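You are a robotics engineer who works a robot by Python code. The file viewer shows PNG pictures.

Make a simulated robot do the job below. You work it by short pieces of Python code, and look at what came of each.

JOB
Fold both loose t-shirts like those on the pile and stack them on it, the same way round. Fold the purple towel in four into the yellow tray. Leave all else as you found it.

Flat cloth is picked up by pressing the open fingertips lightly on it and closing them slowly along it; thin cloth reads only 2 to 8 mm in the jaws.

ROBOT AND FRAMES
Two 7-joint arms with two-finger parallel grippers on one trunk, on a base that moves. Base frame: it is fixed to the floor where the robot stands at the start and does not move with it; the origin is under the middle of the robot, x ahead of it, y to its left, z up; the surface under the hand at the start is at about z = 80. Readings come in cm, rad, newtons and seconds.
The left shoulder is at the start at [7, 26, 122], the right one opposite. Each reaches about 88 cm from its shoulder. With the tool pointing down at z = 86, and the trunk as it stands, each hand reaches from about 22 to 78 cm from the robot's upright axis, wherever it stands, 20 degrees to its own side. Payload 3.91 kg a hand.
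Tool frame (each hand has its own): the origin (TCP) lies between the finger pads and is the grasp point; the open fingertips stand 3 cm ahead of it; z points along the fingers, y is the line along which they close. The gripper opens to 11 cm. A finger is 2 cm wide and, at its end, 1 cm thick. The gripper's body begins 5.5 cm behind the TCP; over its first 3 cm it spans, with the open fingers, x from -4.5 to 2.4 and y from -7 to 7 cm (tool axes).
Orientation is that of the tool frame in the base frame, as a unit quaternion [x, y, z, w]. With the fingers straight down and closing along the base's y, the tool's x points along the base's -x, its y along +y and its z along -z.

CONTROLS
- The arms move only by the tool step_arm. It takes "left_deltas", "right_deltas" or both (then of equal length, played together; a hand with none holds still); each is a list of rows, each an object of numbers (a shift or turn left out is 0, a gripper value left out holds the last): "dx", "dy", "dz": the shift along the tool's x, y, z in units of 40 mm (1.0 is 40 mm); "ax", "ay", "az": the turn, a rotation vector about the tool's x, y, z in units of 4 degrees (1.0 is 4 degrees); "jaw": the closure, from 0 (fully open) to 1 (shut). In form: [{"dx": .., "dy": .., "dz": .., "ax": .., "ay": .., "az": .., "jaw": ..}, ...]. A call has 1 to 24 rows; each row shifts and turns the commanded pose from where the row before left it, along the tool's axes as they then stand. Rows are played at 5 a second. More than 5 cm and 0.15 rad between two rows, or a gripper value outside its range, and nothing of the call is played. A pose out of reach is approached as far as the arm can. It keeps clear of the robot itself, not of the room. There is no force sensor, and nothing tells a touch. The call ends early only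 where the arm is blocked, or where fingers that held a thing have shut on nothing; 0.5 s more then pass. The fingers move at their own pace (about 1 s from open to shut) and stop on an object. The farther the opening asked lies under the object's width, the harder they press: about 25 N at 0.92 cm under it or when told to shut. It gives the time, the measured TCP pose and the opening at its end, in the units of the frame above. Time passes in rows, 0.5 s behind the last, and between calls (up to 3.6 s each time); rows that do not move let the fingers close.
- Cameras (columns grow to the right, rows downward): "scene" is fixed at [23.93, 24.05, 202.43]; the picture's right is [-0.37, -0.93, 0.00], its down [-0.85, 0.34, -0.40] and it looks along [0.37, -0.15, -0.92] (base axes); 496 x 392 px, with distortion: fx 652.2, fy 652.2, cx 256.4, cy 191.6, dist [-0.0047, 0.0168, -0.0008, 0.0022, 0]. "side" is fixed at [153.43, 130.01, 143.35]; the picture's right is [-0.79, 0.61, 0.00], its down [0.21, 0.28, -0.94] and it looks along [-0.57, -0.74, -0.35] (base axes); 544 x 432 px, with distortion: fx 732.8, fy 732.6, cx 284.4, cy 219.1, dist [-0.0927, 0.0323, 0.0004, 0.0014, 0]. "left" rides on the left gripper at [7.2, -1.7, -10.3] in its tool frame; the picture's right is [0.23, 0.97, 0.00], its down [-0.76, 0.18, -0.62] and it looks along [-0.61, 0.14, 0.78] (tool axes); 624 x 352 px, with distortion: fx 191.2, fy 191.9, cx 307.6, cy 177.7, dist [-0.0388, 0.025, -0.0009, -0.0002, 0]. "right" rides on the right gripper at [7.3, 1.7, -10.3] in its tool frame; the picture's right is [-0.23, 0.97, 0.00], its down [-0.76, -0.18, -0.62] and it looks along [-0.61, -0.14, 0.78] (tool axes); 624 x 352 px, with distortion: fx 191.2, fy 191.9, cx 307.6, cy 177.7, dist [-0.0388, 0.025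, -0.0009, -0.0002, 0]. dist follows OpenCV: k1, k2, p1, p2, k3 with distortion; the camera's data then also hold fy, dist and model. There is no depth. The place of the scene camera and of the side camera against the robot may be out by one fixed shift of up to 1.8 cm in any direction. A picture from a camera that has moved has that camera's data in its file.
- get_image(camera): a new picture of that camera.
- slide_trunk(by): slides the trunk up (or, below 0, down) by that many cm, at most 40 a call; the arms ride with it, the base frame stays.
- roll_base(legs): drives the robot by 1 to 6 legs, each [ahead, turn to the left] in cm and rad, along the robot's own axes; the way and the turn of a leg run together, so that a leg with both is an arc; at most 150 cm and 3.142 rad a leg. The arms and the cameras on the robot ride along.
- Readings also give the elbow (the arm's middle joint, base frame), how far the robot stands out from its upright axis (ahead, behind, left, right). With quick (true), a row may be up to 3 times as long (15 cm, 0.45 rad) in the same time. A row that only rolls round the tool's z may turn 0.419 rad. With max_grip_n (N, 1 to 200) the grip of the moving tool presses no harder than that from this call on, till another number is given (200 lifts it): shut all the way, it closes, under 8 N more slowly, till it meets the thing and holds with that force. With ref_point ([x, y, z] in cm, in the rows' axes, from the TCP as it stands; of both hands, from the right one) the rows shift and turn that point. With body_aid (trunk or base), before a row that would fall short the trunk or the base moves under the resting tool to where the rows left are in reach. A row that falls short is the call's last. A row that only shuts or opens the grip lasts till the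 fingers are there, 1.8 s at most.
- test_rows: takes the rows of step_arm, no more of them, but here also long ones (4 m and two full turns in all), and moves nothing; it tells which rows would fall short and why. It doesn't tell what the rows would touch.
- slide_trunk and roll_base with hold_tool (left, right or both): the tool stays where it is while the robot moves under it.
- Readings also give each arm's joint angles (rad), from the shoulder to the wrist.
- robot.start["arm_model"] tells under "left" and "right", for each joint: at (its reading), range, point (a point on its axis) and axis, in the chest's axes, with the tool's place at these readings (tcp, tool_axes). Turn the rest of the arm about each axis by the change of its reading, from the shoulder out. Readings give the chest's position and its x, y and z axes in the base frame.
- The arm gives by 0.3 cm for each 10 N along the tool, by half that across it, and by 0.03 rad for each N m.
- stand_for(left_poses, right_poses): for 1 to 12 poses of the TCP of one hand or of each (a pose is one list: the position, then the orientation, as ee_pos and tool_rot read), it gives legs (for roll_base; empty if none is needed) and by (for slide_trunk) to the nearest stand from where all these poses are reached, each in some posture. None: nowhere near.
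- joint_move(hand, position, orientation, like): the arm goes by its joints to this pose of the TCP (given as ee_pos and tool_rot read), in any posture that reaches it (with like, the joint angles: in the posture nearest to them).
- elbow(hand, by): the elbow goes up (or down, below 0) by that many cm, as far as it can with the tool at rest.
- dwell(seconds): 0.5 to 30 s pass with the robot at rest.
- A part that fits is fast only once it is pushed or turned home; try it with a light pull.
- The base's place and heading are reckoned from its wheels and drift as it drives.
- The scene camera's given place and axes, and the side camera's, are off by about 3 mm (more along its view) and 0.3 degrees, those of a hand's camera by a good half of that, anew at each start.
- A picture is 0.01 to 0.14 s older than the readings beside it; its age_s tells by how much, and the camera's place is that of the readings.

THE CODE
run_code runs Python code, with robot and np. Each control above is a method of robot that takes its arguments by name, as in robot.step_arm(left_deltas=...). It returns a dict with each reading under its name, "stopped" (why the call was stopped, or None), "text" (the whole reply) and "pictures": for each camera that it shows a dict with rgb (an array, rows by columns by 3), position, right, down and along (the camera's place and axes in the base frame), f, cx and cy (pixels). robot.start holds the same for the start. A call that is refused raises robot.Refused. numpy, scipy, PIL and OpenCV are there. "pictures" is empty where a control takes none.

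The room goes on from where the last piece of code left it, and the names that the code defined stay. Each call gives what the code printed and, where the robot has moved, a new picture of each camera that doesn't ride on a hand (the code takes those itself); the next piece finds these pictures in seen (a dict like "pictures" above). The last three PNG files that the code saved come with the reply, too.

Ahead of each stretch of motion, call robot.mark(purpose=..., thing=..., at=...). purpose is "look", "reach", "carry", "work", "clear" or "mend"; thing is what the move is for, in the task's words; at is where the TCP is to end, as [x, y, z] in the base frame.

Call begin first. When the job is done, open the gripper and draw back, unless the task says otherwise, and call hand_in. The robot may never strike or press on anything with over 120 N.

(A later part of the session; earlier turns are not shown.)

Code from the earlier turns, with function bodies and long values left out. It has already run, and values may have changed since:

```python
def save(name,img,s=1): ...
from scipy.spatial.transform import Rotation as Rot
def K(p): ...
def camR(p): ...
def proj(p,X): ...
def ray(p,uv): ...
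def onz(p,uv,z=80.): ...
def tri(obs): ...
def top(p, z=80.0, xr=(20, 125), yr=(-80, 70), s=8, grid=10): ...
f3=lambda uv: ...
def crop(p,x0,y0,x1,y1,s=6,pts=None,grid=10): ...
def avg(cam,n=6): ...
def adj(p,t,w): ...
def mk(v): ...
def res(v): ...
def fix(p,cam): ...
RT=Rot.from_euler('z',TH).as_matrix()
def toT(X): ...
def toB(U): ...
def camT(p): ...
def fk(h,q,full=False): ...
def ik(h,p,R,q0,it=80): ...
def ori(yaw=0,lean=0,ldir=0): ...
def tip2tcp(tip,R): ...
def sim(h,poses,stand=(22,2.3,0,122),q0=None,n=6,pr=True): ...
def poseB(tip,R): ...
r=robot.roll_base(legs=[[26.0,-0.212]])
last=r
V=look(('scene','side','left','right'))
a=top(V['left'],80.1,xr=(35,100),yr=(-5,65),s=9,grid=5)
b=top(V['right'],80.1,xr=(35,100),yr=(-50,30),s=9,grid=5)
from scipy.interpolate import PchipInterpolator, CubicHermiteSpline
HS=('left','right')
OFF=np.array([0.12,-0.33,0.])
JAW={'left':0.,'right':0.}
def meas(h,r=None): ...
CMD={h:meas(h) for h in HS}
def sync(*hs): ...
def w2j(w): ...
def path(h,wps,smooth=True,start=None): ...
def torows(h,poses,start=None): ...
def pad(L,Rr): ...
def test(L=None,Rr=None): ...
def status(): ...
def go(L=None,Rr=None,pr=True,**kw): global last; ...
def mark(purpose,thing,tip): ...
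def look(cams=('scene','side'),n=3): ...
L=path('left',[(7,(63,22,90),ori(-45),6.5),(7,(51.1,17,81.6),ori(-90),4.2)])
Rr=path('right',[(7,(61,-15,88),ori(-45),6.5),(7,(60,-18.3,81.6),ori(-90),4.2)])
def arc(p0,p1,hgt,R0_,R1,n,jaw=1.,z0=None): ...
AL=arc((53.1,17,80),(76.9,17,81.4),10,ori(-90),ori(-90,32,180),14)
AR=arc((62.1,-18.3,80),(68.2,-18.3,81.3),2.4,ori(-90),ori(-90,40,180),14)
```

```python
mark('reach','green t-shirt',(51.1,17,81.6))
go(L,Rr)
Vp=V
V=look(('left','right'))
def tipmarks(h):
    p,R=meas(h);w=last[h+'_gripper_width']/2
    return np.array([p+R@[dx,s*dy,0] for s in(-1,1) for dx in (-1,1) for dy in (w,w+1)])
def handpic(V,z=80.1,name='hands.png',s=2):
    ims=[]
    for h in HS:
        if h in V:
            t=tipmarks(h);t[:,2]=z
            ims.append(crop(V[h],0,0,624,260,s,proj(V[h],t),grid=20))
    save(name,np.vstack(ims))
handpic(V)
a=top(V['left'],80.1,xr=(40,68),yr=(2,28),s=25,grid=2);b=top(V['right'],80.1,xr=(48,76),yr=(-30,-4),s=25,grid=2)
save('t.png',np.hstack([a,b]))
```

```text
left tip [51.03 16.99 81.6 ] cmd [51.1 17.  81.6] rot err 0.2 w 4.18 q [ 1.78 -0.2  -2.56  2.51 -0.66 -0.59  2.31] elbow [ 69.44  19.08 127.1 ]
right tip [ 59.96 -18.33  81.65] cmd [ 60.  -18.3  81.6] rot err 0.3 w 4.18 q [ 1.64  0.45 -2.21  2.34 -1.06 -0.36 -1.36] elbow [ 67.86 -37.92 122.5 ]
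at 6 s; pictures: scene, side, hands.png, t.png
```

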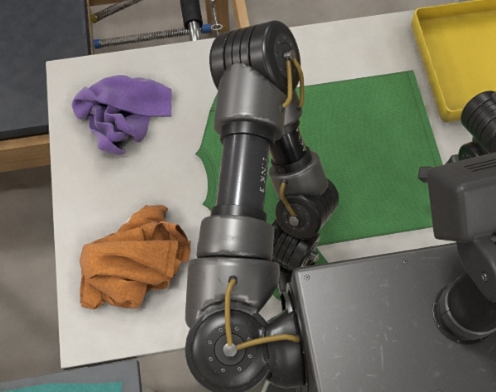

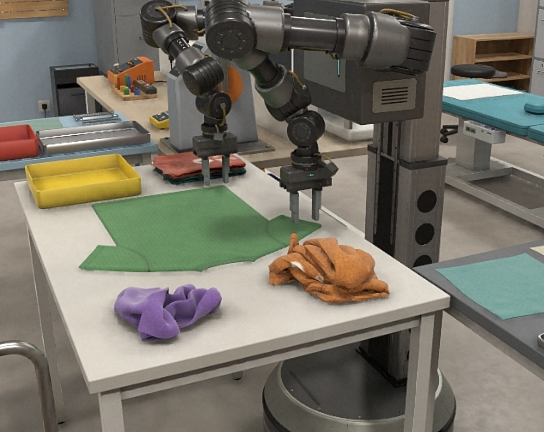

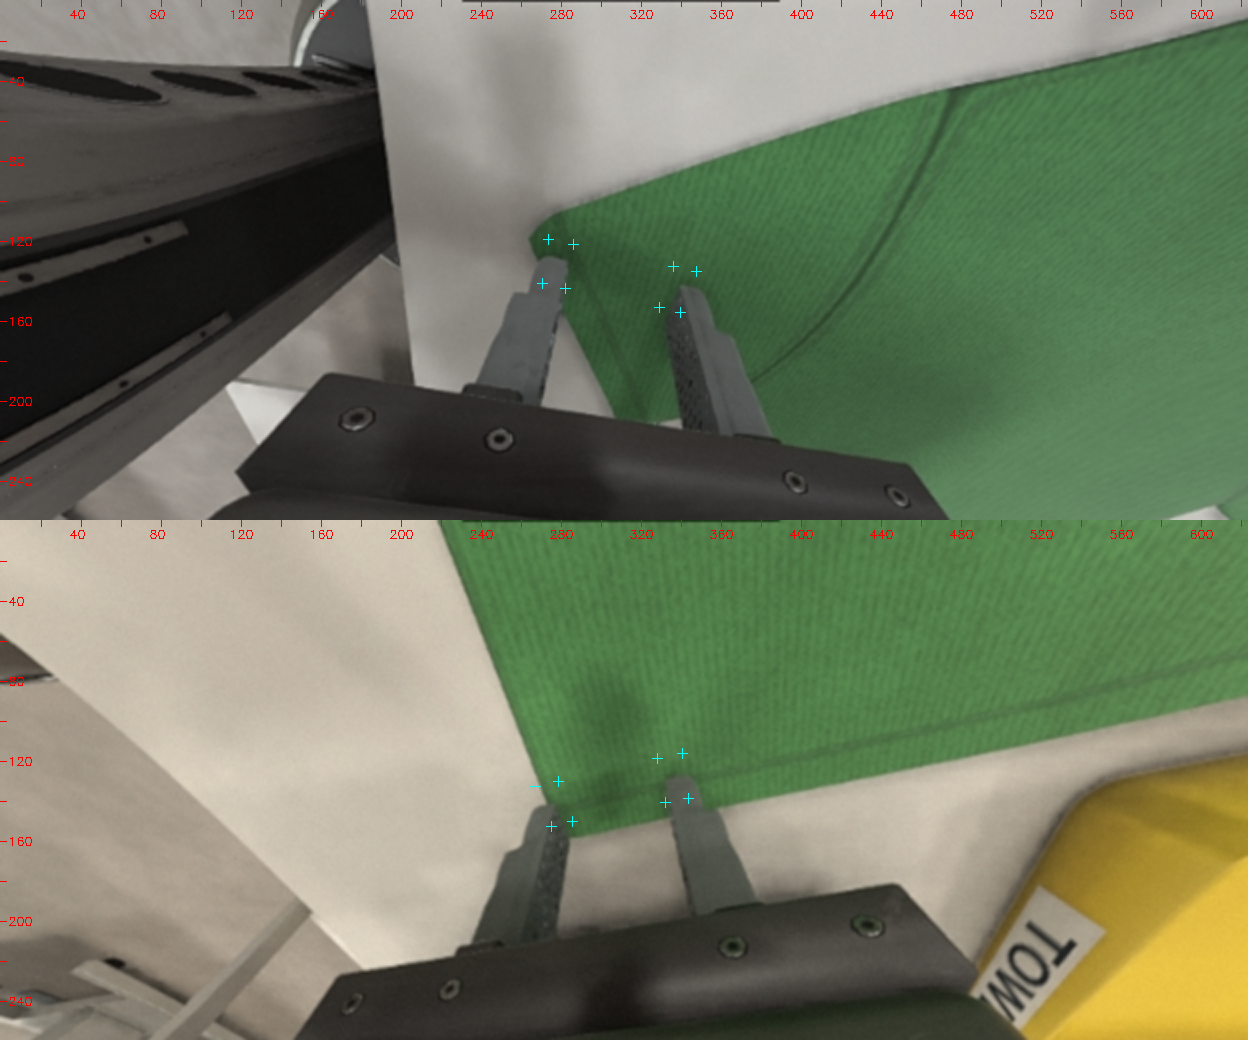

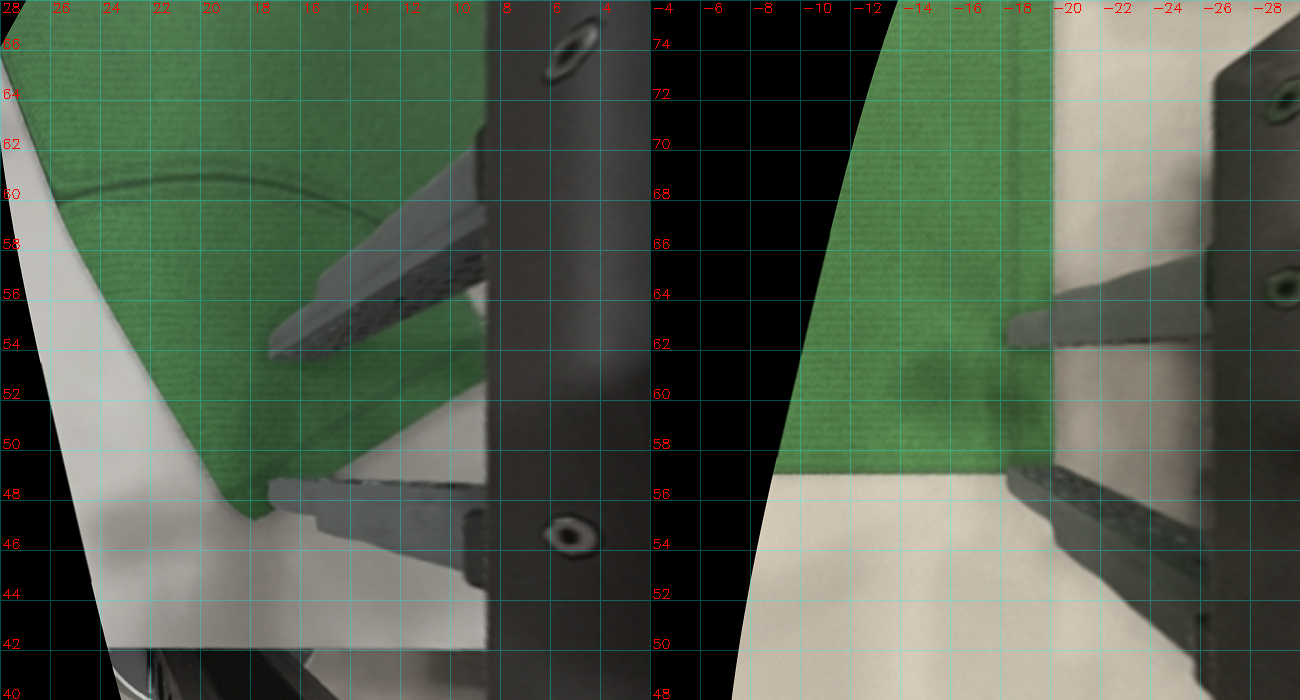

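```python
mark('reach','green t-shirt',(51.1,17.1,79.85))
go(path('left',[(3,(51.1,17.1,79.85),None,None)]),path('right',[(3,(60.2,-18.3,79.85),None,None)]))
V=look(('left','right'));handpic(V)
```

```text
left tip [51.   17.09 80.24] cmd [51.1  17.1  79.85] rot err 0.0 w 4.16 q [ 1.69 -0.12 -2.5   2.48 -0.78 -0.6   2.3 ] elbow [ 70.31  21.72 124.  ]
right tip [ 60.11 -18.27  80.22] cmd [ 60.2  -18.3   79.85] rot err 0.3 w 4.16 q [ 1.6   0.44 -2.22  2.3  -1.05 -0.39 -1.4 ] elbow [ 67.93 -37.8  121.2 ]
at 7 s; pictures: scene, side, hands.png
```

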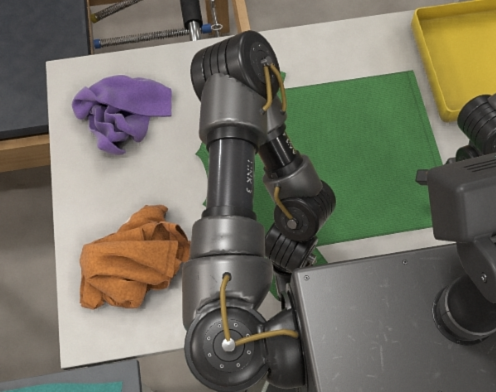

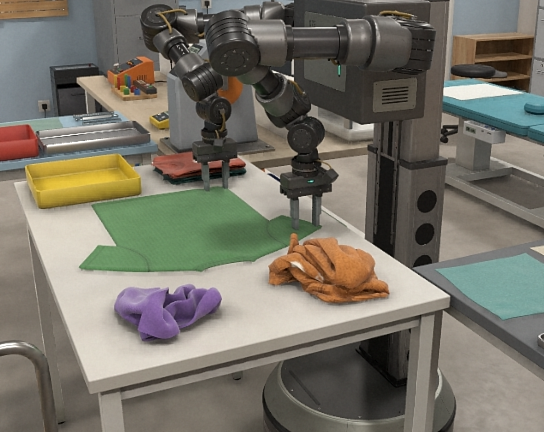

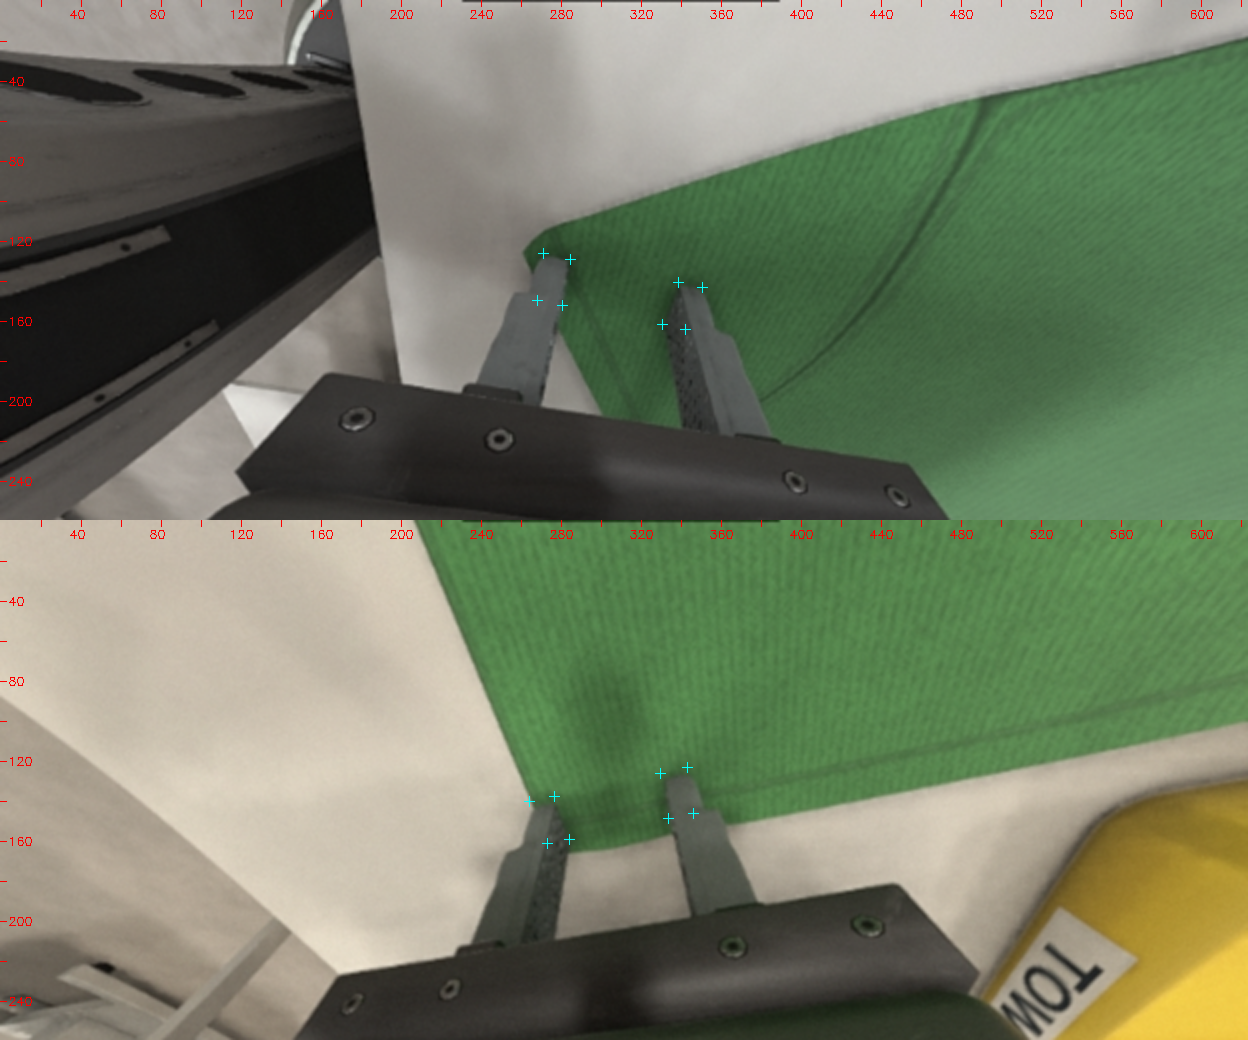

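```python
def pinch(h,shift,w1=0.,n=7,dz=0.):
    p,R=CMD[h];j0=JAW[h];out=[]
    for i in range(1,n+2):
        s=min(1,i/n);sm=min(1,max(0,(i-0.7)/n))
        out.append((p+np.array([shift[0],shift[1],0])*sm+[0,0,dz*min(1,i/2)],R,j0+(w2j(w1)-j0)*s))
    return out
mark('work','green t-shirt',(52.7,17.1,79.9))
go(pinch('left',(1.6,0)),pinch('right',(1.6,0)))
V=look(('left','right'));handpic(V)
```

```text
left tip [52.4  17.08 80.24] cmd [52.7  17.1  79.85] rot err 0.2 w 0.38 q [ 1.58  0.05 -2.29  2.45 -1.05 -0.53  2.26] elbow [ 70.93  27.89 120.3 ]
right tip [ 61.6  -18.27  80.24] cmd [ 61.8  -18.3   79.85] rot err 0.2 w 0.36 q [ 1.61  0.46 -2.21  2.25 -1.04 -0.35 -1.46] elbow [ 67.72 -38.25 121.5 ]
at 10 s; pictures: scene, side, hands.png
```

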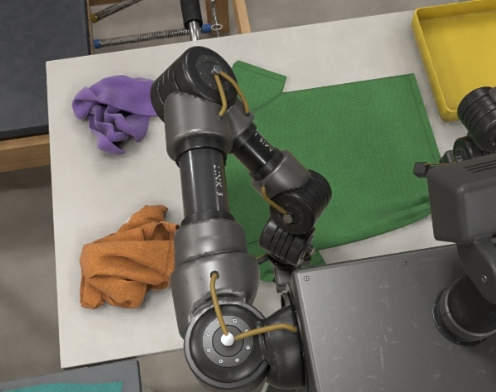

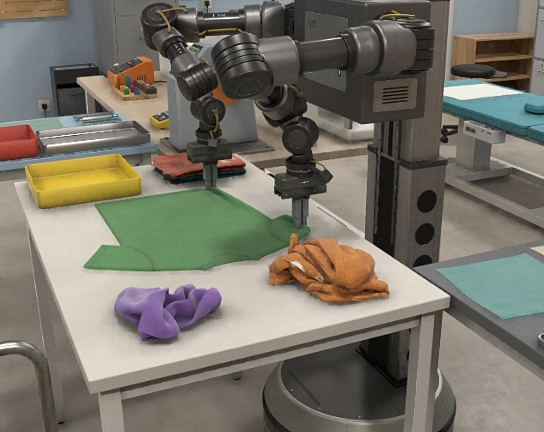

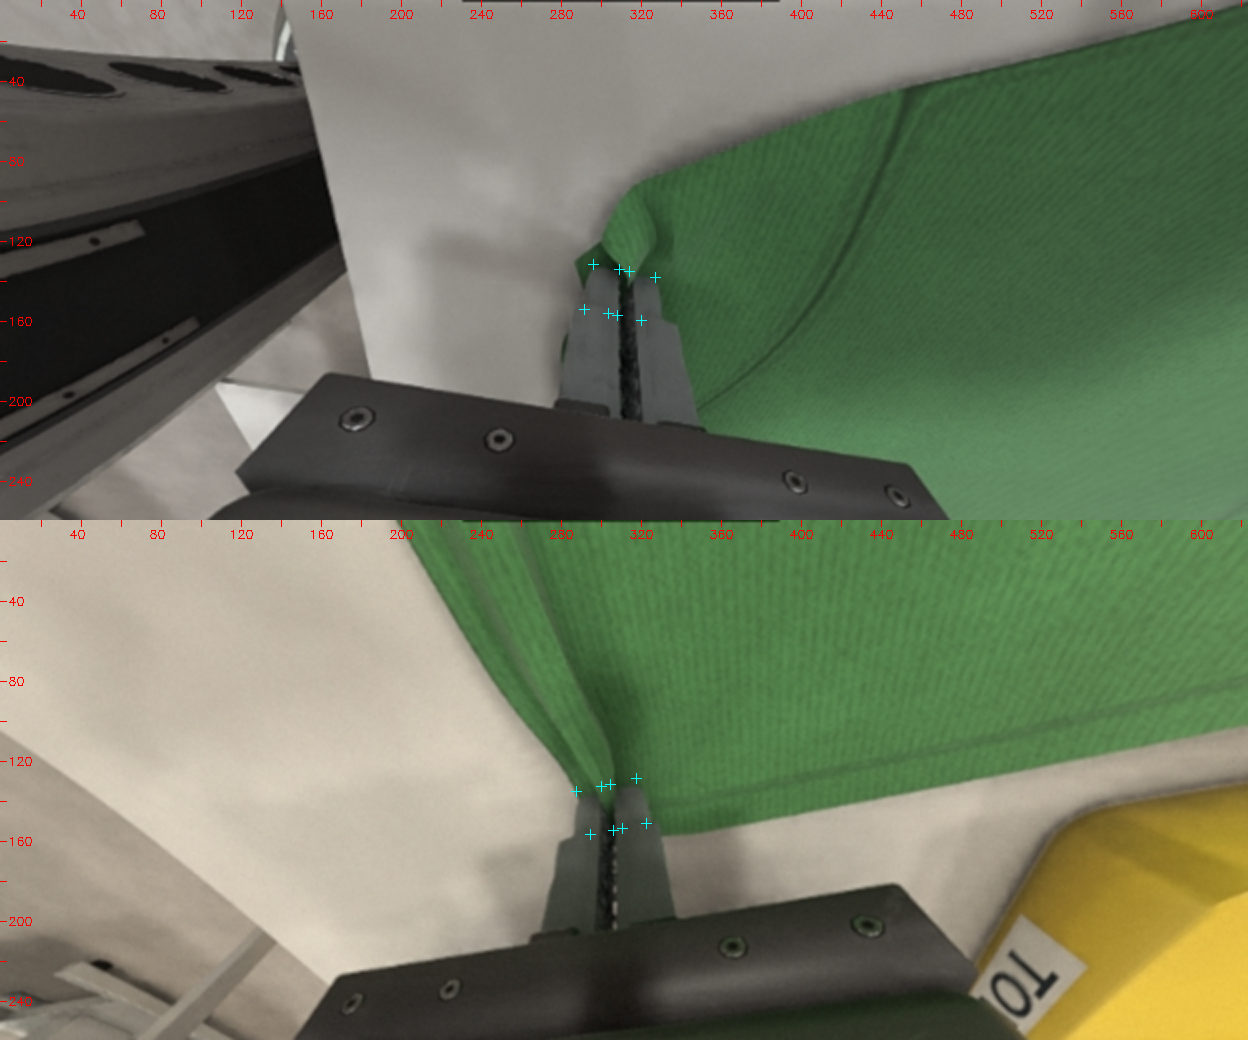

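```python
AL=arc(CMD['left'][0],(76.6,17.1,81.6),10,ori(-90),ori(-90,32,180),15)
AR=arc(CMD['right'][0],(67.7,-18.3,81.5),2.4,ori(-90),ori(-90,40,180),15)
o=test(AL,AR)
if 'every row' in o['text']:
    mark('work','green t-shirt',(76.6,17.1,81.6))
    go(AL,AR)
    V=look(('left','right','side','scene'));handpic(V)
    save('s.png',crop(V['side'],60,130,340,300,4))
```

```text
left rows 15 max step [3.13 0.04]
right rows 15 max step [0.92 0.06]
every row is in reach
left tip [76.52 17.03 81.71] cmd [76.6 17.1 81.6] rot err 0.2 w 0.36 q [ 1.58 -0.04 -2.44  0.97 -1.14  0.96  0.96] elbow [ 70.76  24.88 120.  ]
right tip [ 67.62 -18.33  81.59] cmd [ 67.7 -18.3  81.5] rot err 0.1 w 0.36 q [ 1.58  0.22 -2.31  1.35 -1.2   0.78 -2.13] elbow [ 70.1  -29.77 120.3 ]
at 14 s; pictures: scene, side, hands.png, s.png
```

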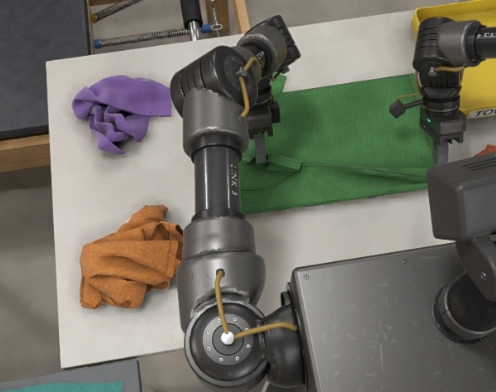

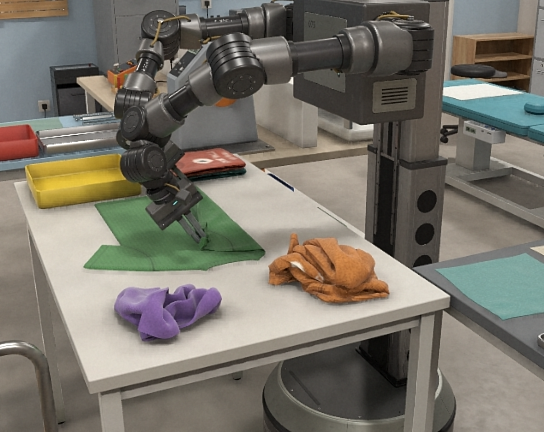

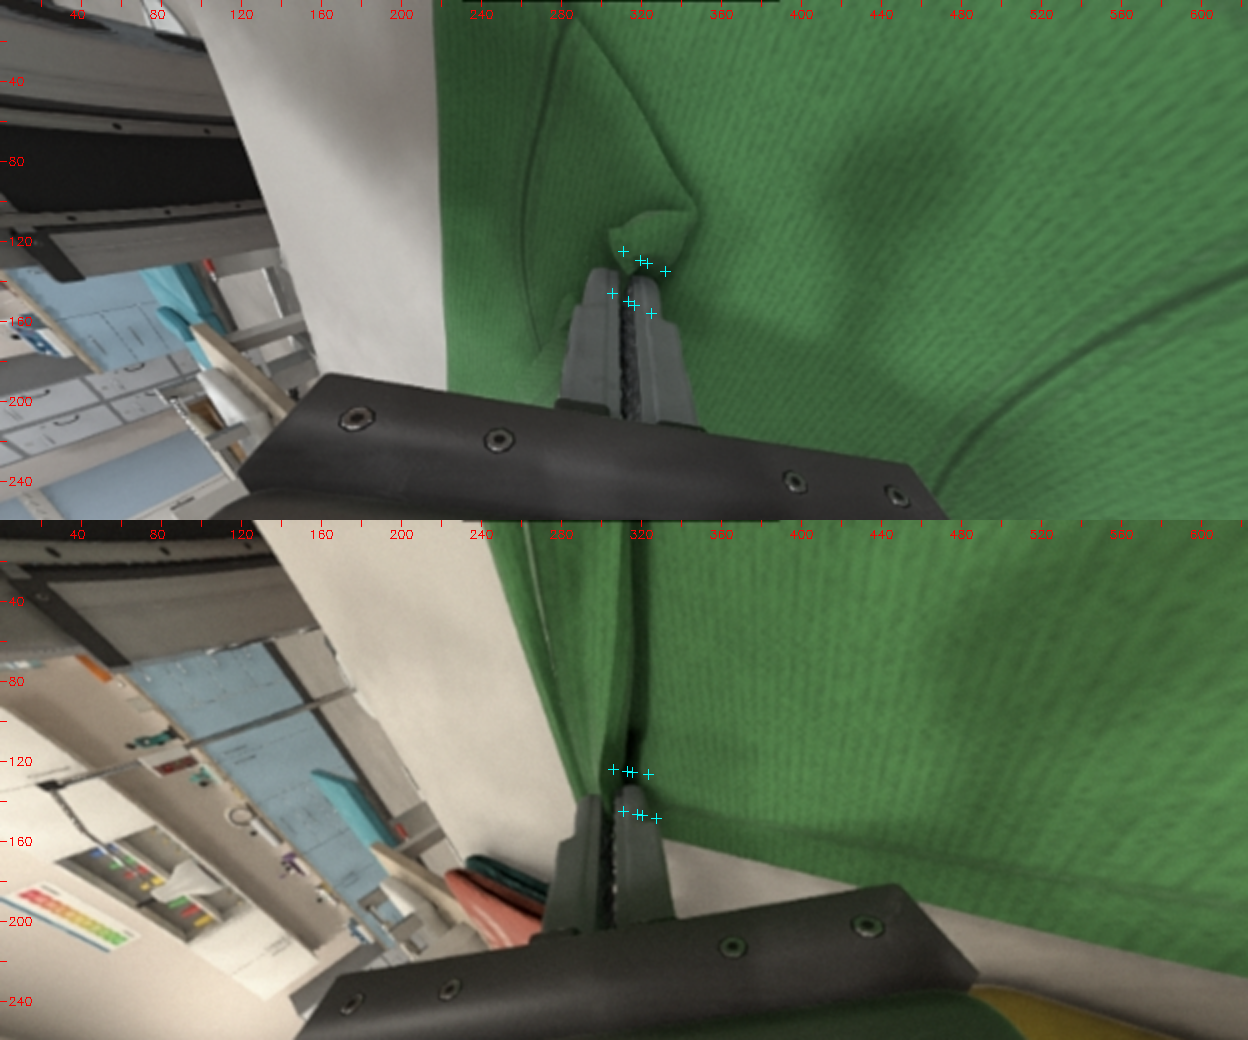

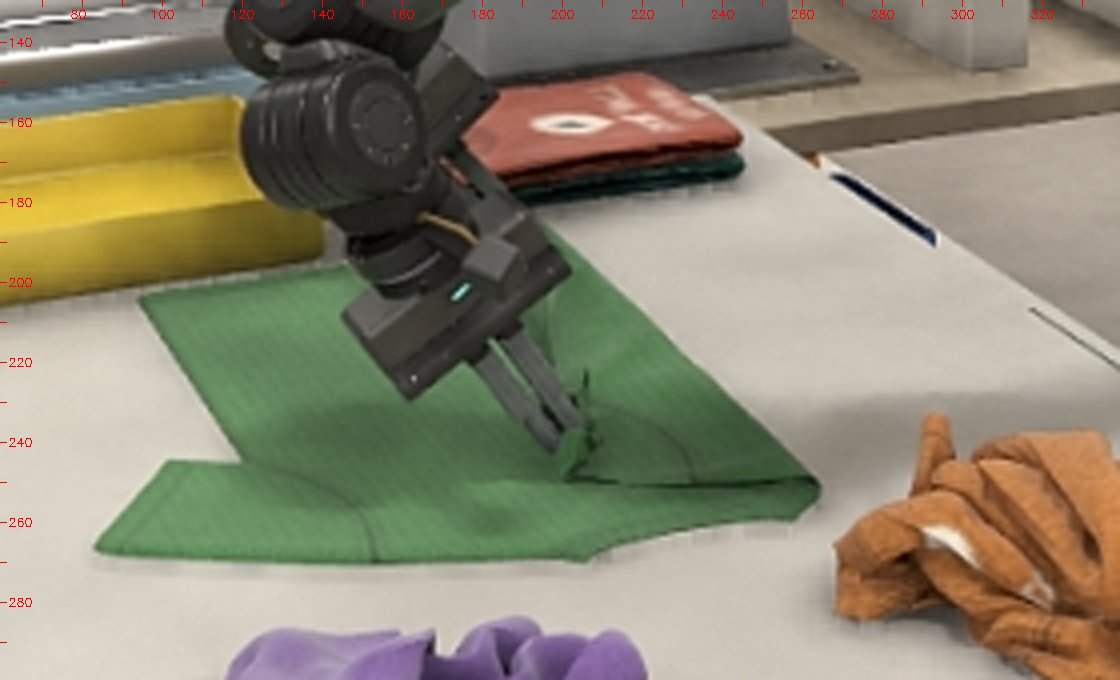

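```python
def tops(V,cams,z=80.5,xr=(50,110),yr=(-28,36),s=10,grid=5,name='t.png'):
    ims=[top(V[c],z,xr=xr,yr=yr,s=s,grid=grid) for c in cams]
    if len(ims)==4: im=np.vstack([np.hstack(ims[:2]),np.hstack(ims[2:])])
    else: im=np.hstack(ims)
    save(name,im)
tops(V,('scene','side','left','right'),xr=(55,105))
```

```text
at 14 s; pictures: t.png
```

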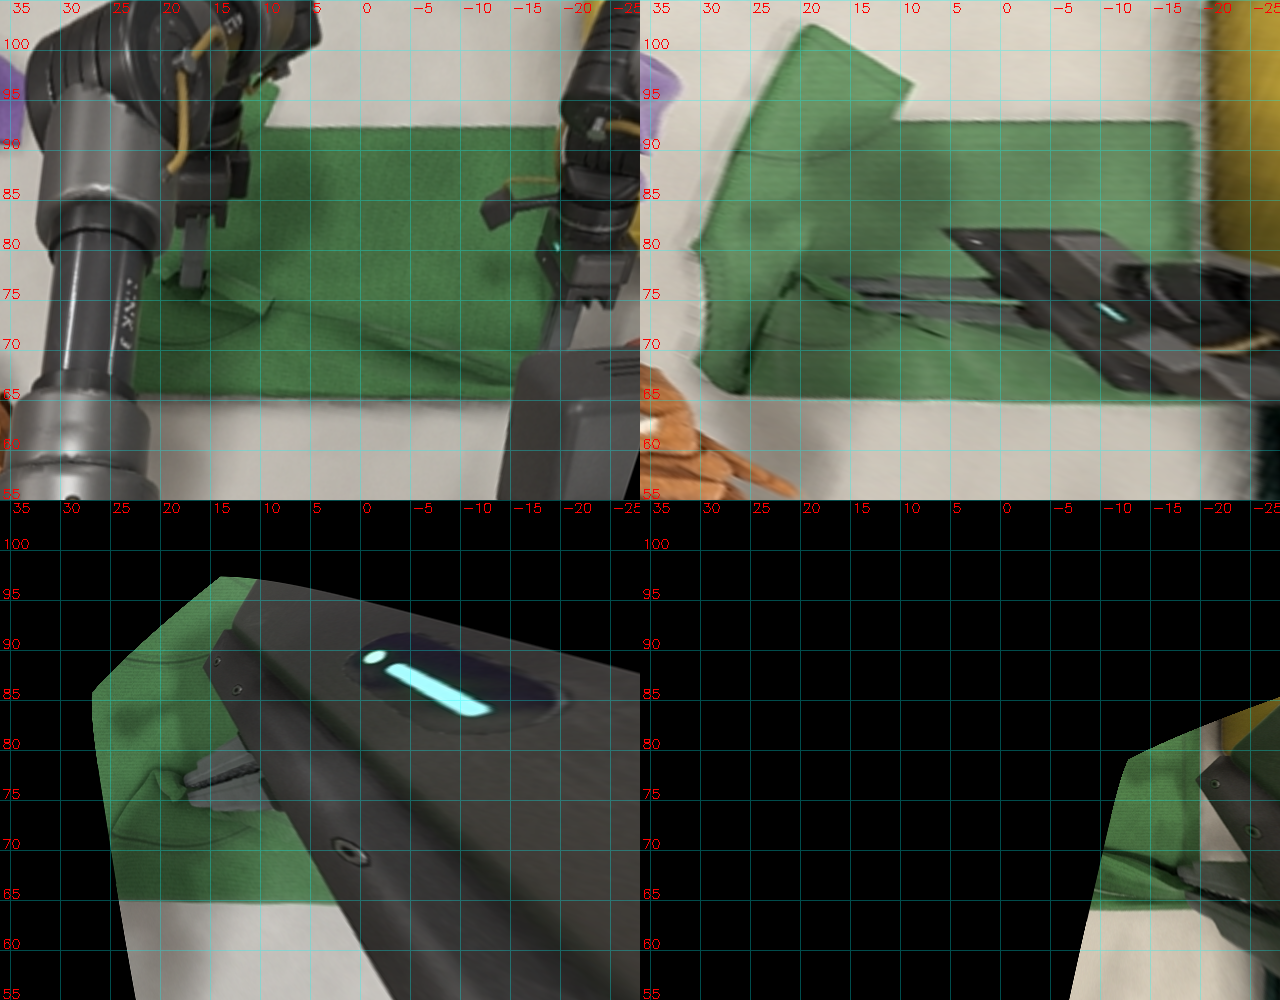

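```python
L=path('left',[(3,(78.3,17.1,82.6),ori(-90,30,180),3.6),(3,(83,17.3,83.6),ori(-90,18,180),4.2),(5,(90.6,17.5,86),ori(-90),4.2)])
Rr=path('right',[(3,(69.4,-18.3,82.6),ori(-90,38,180),3.6),(3,(74.2,-18.3,83.4),ori(-90,25,180),4.2),(5,(81.4,-18.3,86),ori(-90),4.2)])
o=test(L,Rr)
if 'every row' in o['text']:
    mark('clear','green t-shirt',(90.6,17.5,86))
    go(L,Rr)
    V=look(('left','right','side','scene'));handpic(V)
    tops(V,('scene','side'),xr=(55,105))
```

```text
left rows 11 max step [1.79 0.07]
right rows 11 max step [1.68 0.09]
every row is in reach
left tip [90.55 17.55 85.99] cmd [90.6 17.5 86. ] rot err 0.2 w 4.04 q [ 1.66  0.09 -2.16  0.99 -1.11  0.38  0.98] elbow [ 70.99  29.03 123.7 ]
right tip [ 81.34 -18.27  86.12] cmd [ 81.4 -18.3  86. ] rot err 0.2 w 4.16 q [ 1.74  0.38 -2.15  1.59 -1.05  0.15 -1.94] elbow [ 68.53 -35.32 126.7 ]
at 17 s; pictures: scene, side, hands.png, t.png
```

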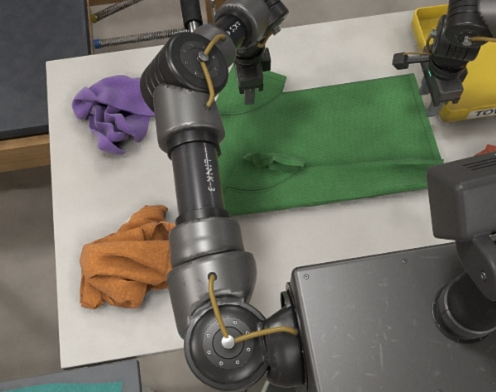

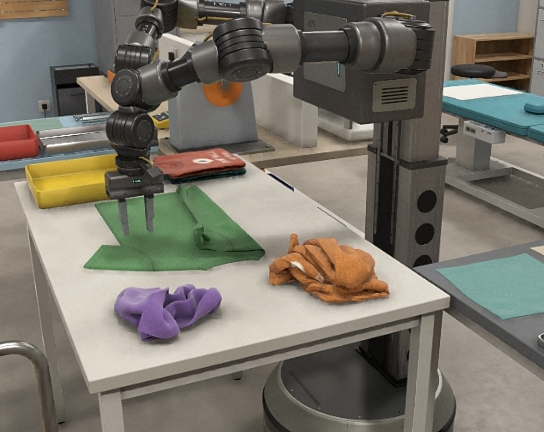

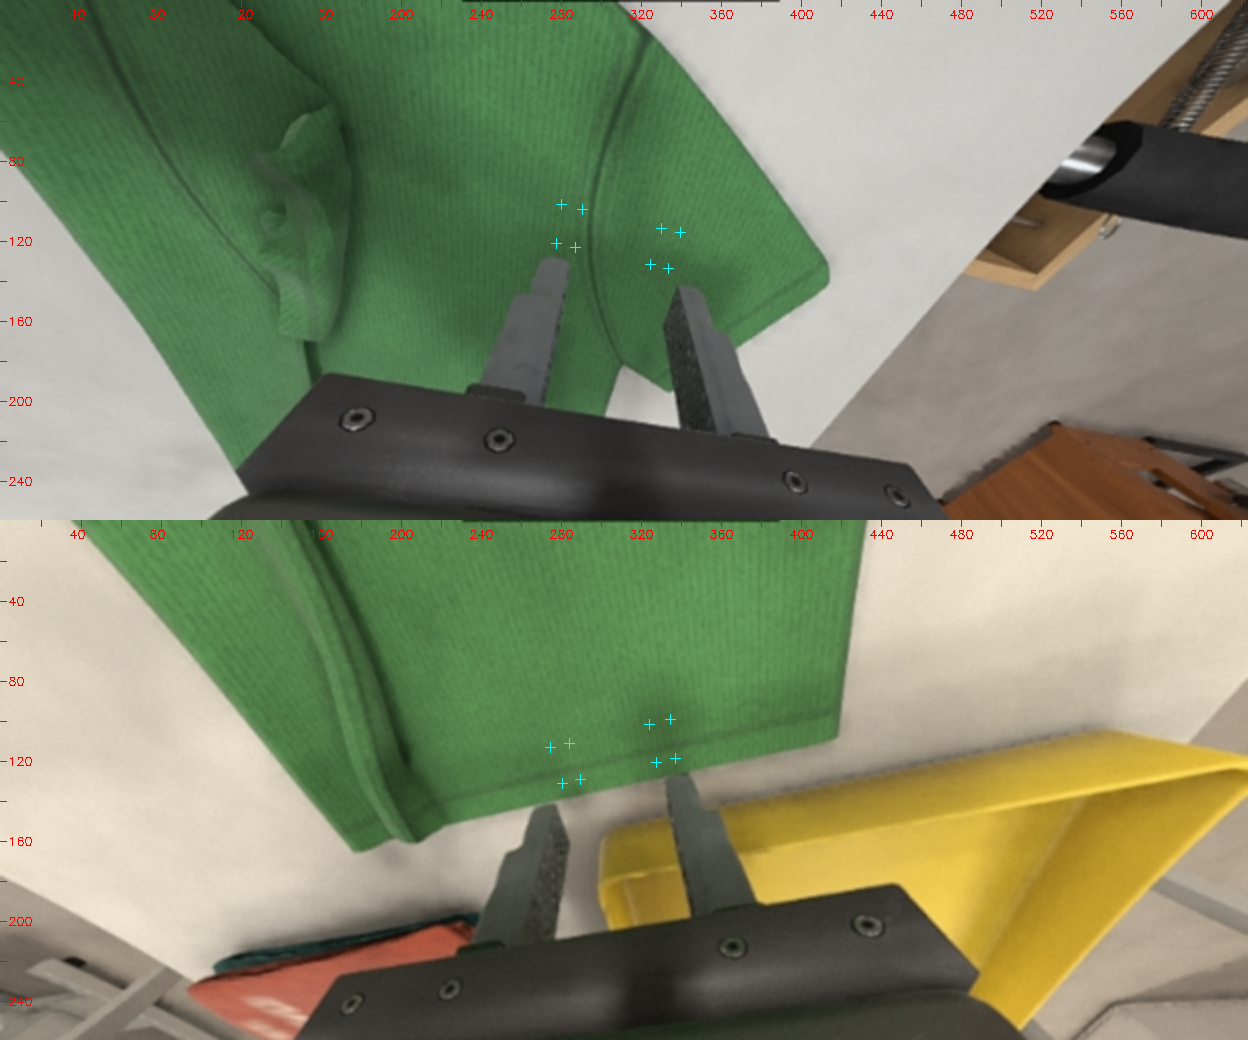

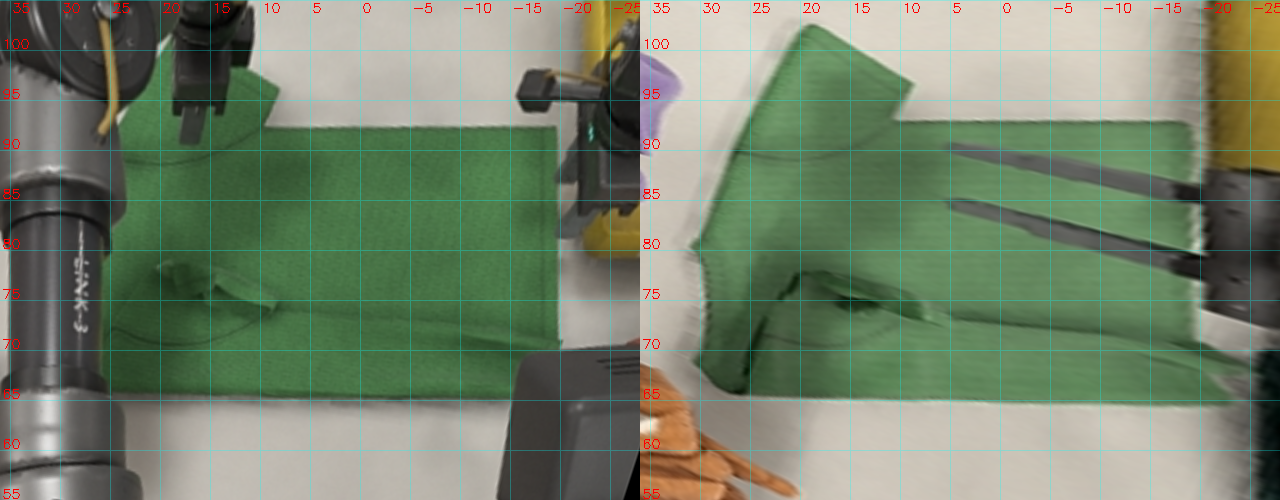

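```python
save('a.png',crop(V['left'],60,20,240,200,5))
save('b.png',crop(V['side'],150,170,280,270,9))
save('c.png',crop(V['right'],110,0,290,180,5))
```

```text
at 17 s; pictures: a.png, b.png, c.png
```

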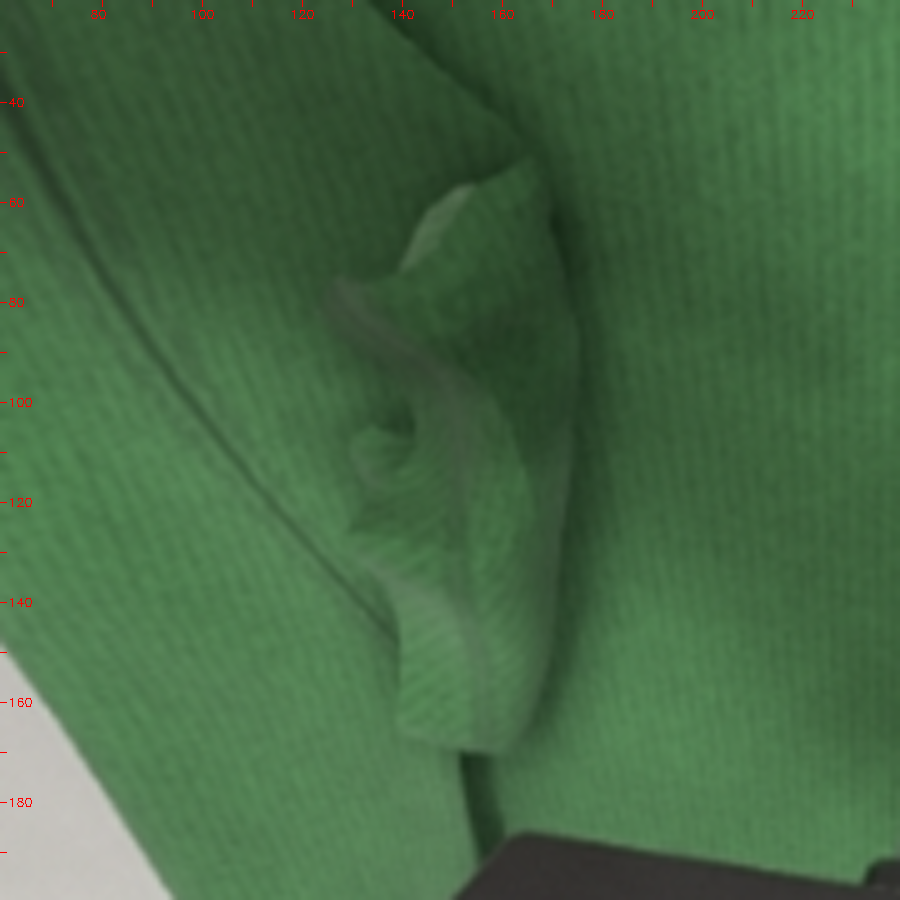

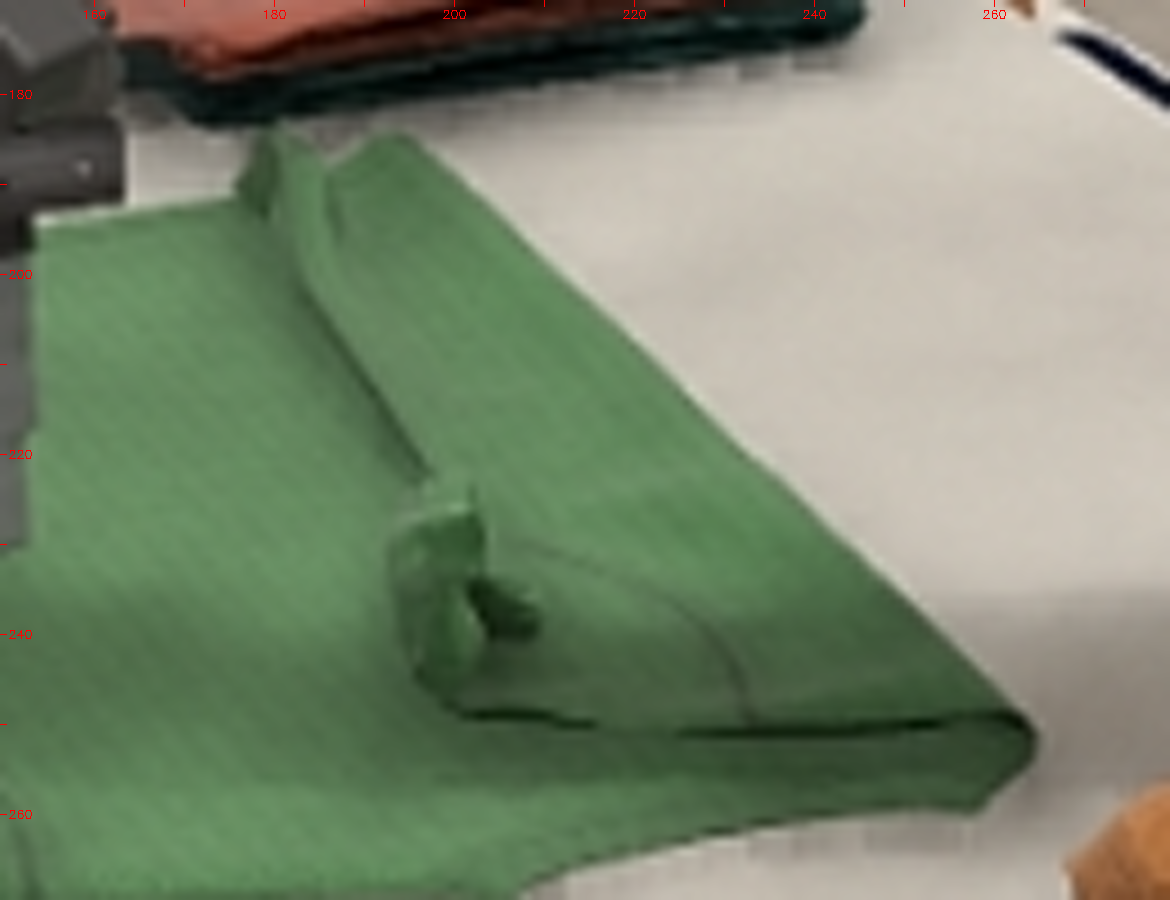

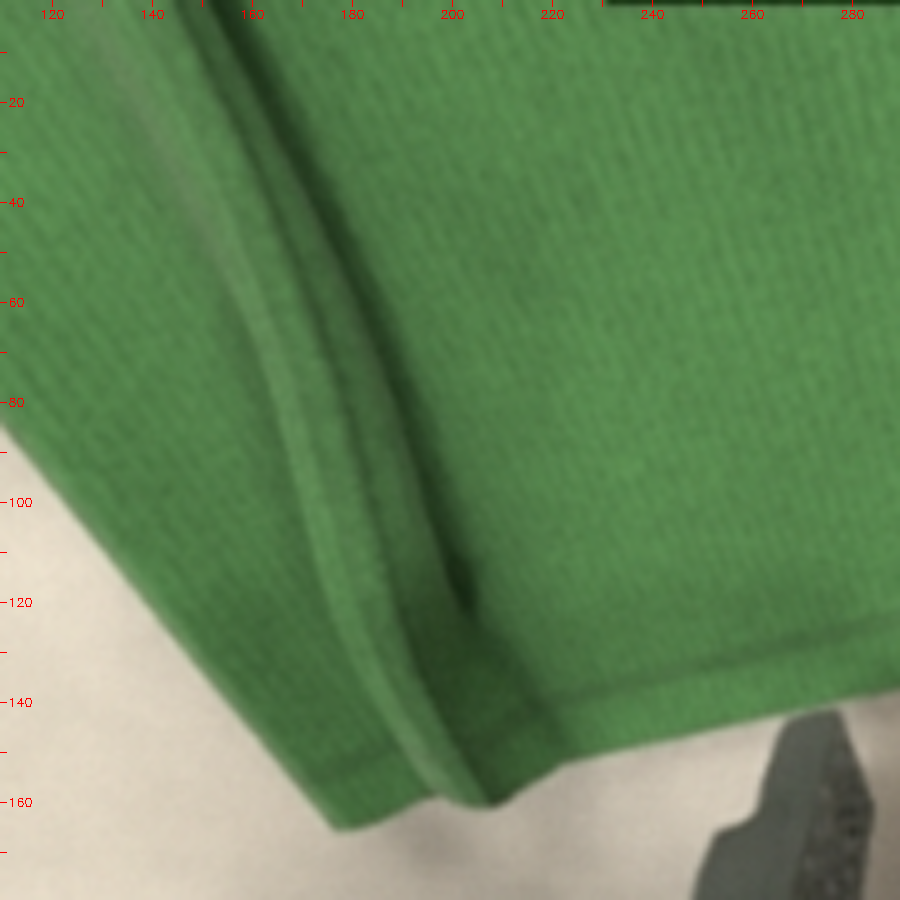

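```python
Rl=ori(-90,25,180)
L=path('left',[(6,(72,16.3,87),Rl,None),(3,(69.6,16.3,82.7),None,None),(7,(80.7,16.3,82.4),None,None),(5,(90.6,17.5,86),ori(-90),None)])
Rr=path('right',[(6,(66.5,-18.2,86.3),Rl,None),(3,(65.0,-18.2,82.7),None,None),(7,(72.4,-18.2,82.4),None,None),(5,(81.4,-18.3,86),ori(-90),None)])
o=test(L,Rr)
if 'every row' in o['text']:
    mark('mend','green t-shirt',(90.6,17.5,86))
    go(L,Rr)
    V=look(('left','right','side','scene'));handpic(V)
    tops(V,('scene','side'),xr=(55,105))
    save('b.png',crop(V['side'],150,170,280,270,9))
```

```text
left rows 21 max step [3.65 0.09]
right rows 21 max step [2.92 0.09]
every row is in reach
left tip [90.52 17.55 86.03] cmd [90.6 17.5 86. ] rot err 0.1 w 4.04 q [ 1.66  0.09 -2.17  0.99 -1.1   0.38  0.98] elbow [ 70.99  29.03 123.8 ]
right tip [ 81.35 -18.23  86.16] cmd [ 81.4 -18.3  86. ] rot err 0.2 w 4.16 q [ 1.73  0.38 -2.13  1.58 -1.07  0.14 -1.95] elbow [ 68.53 -35.32 126.5 ]
at 21 s; pictures: scene, side, hands.png, t.png, b.png
```

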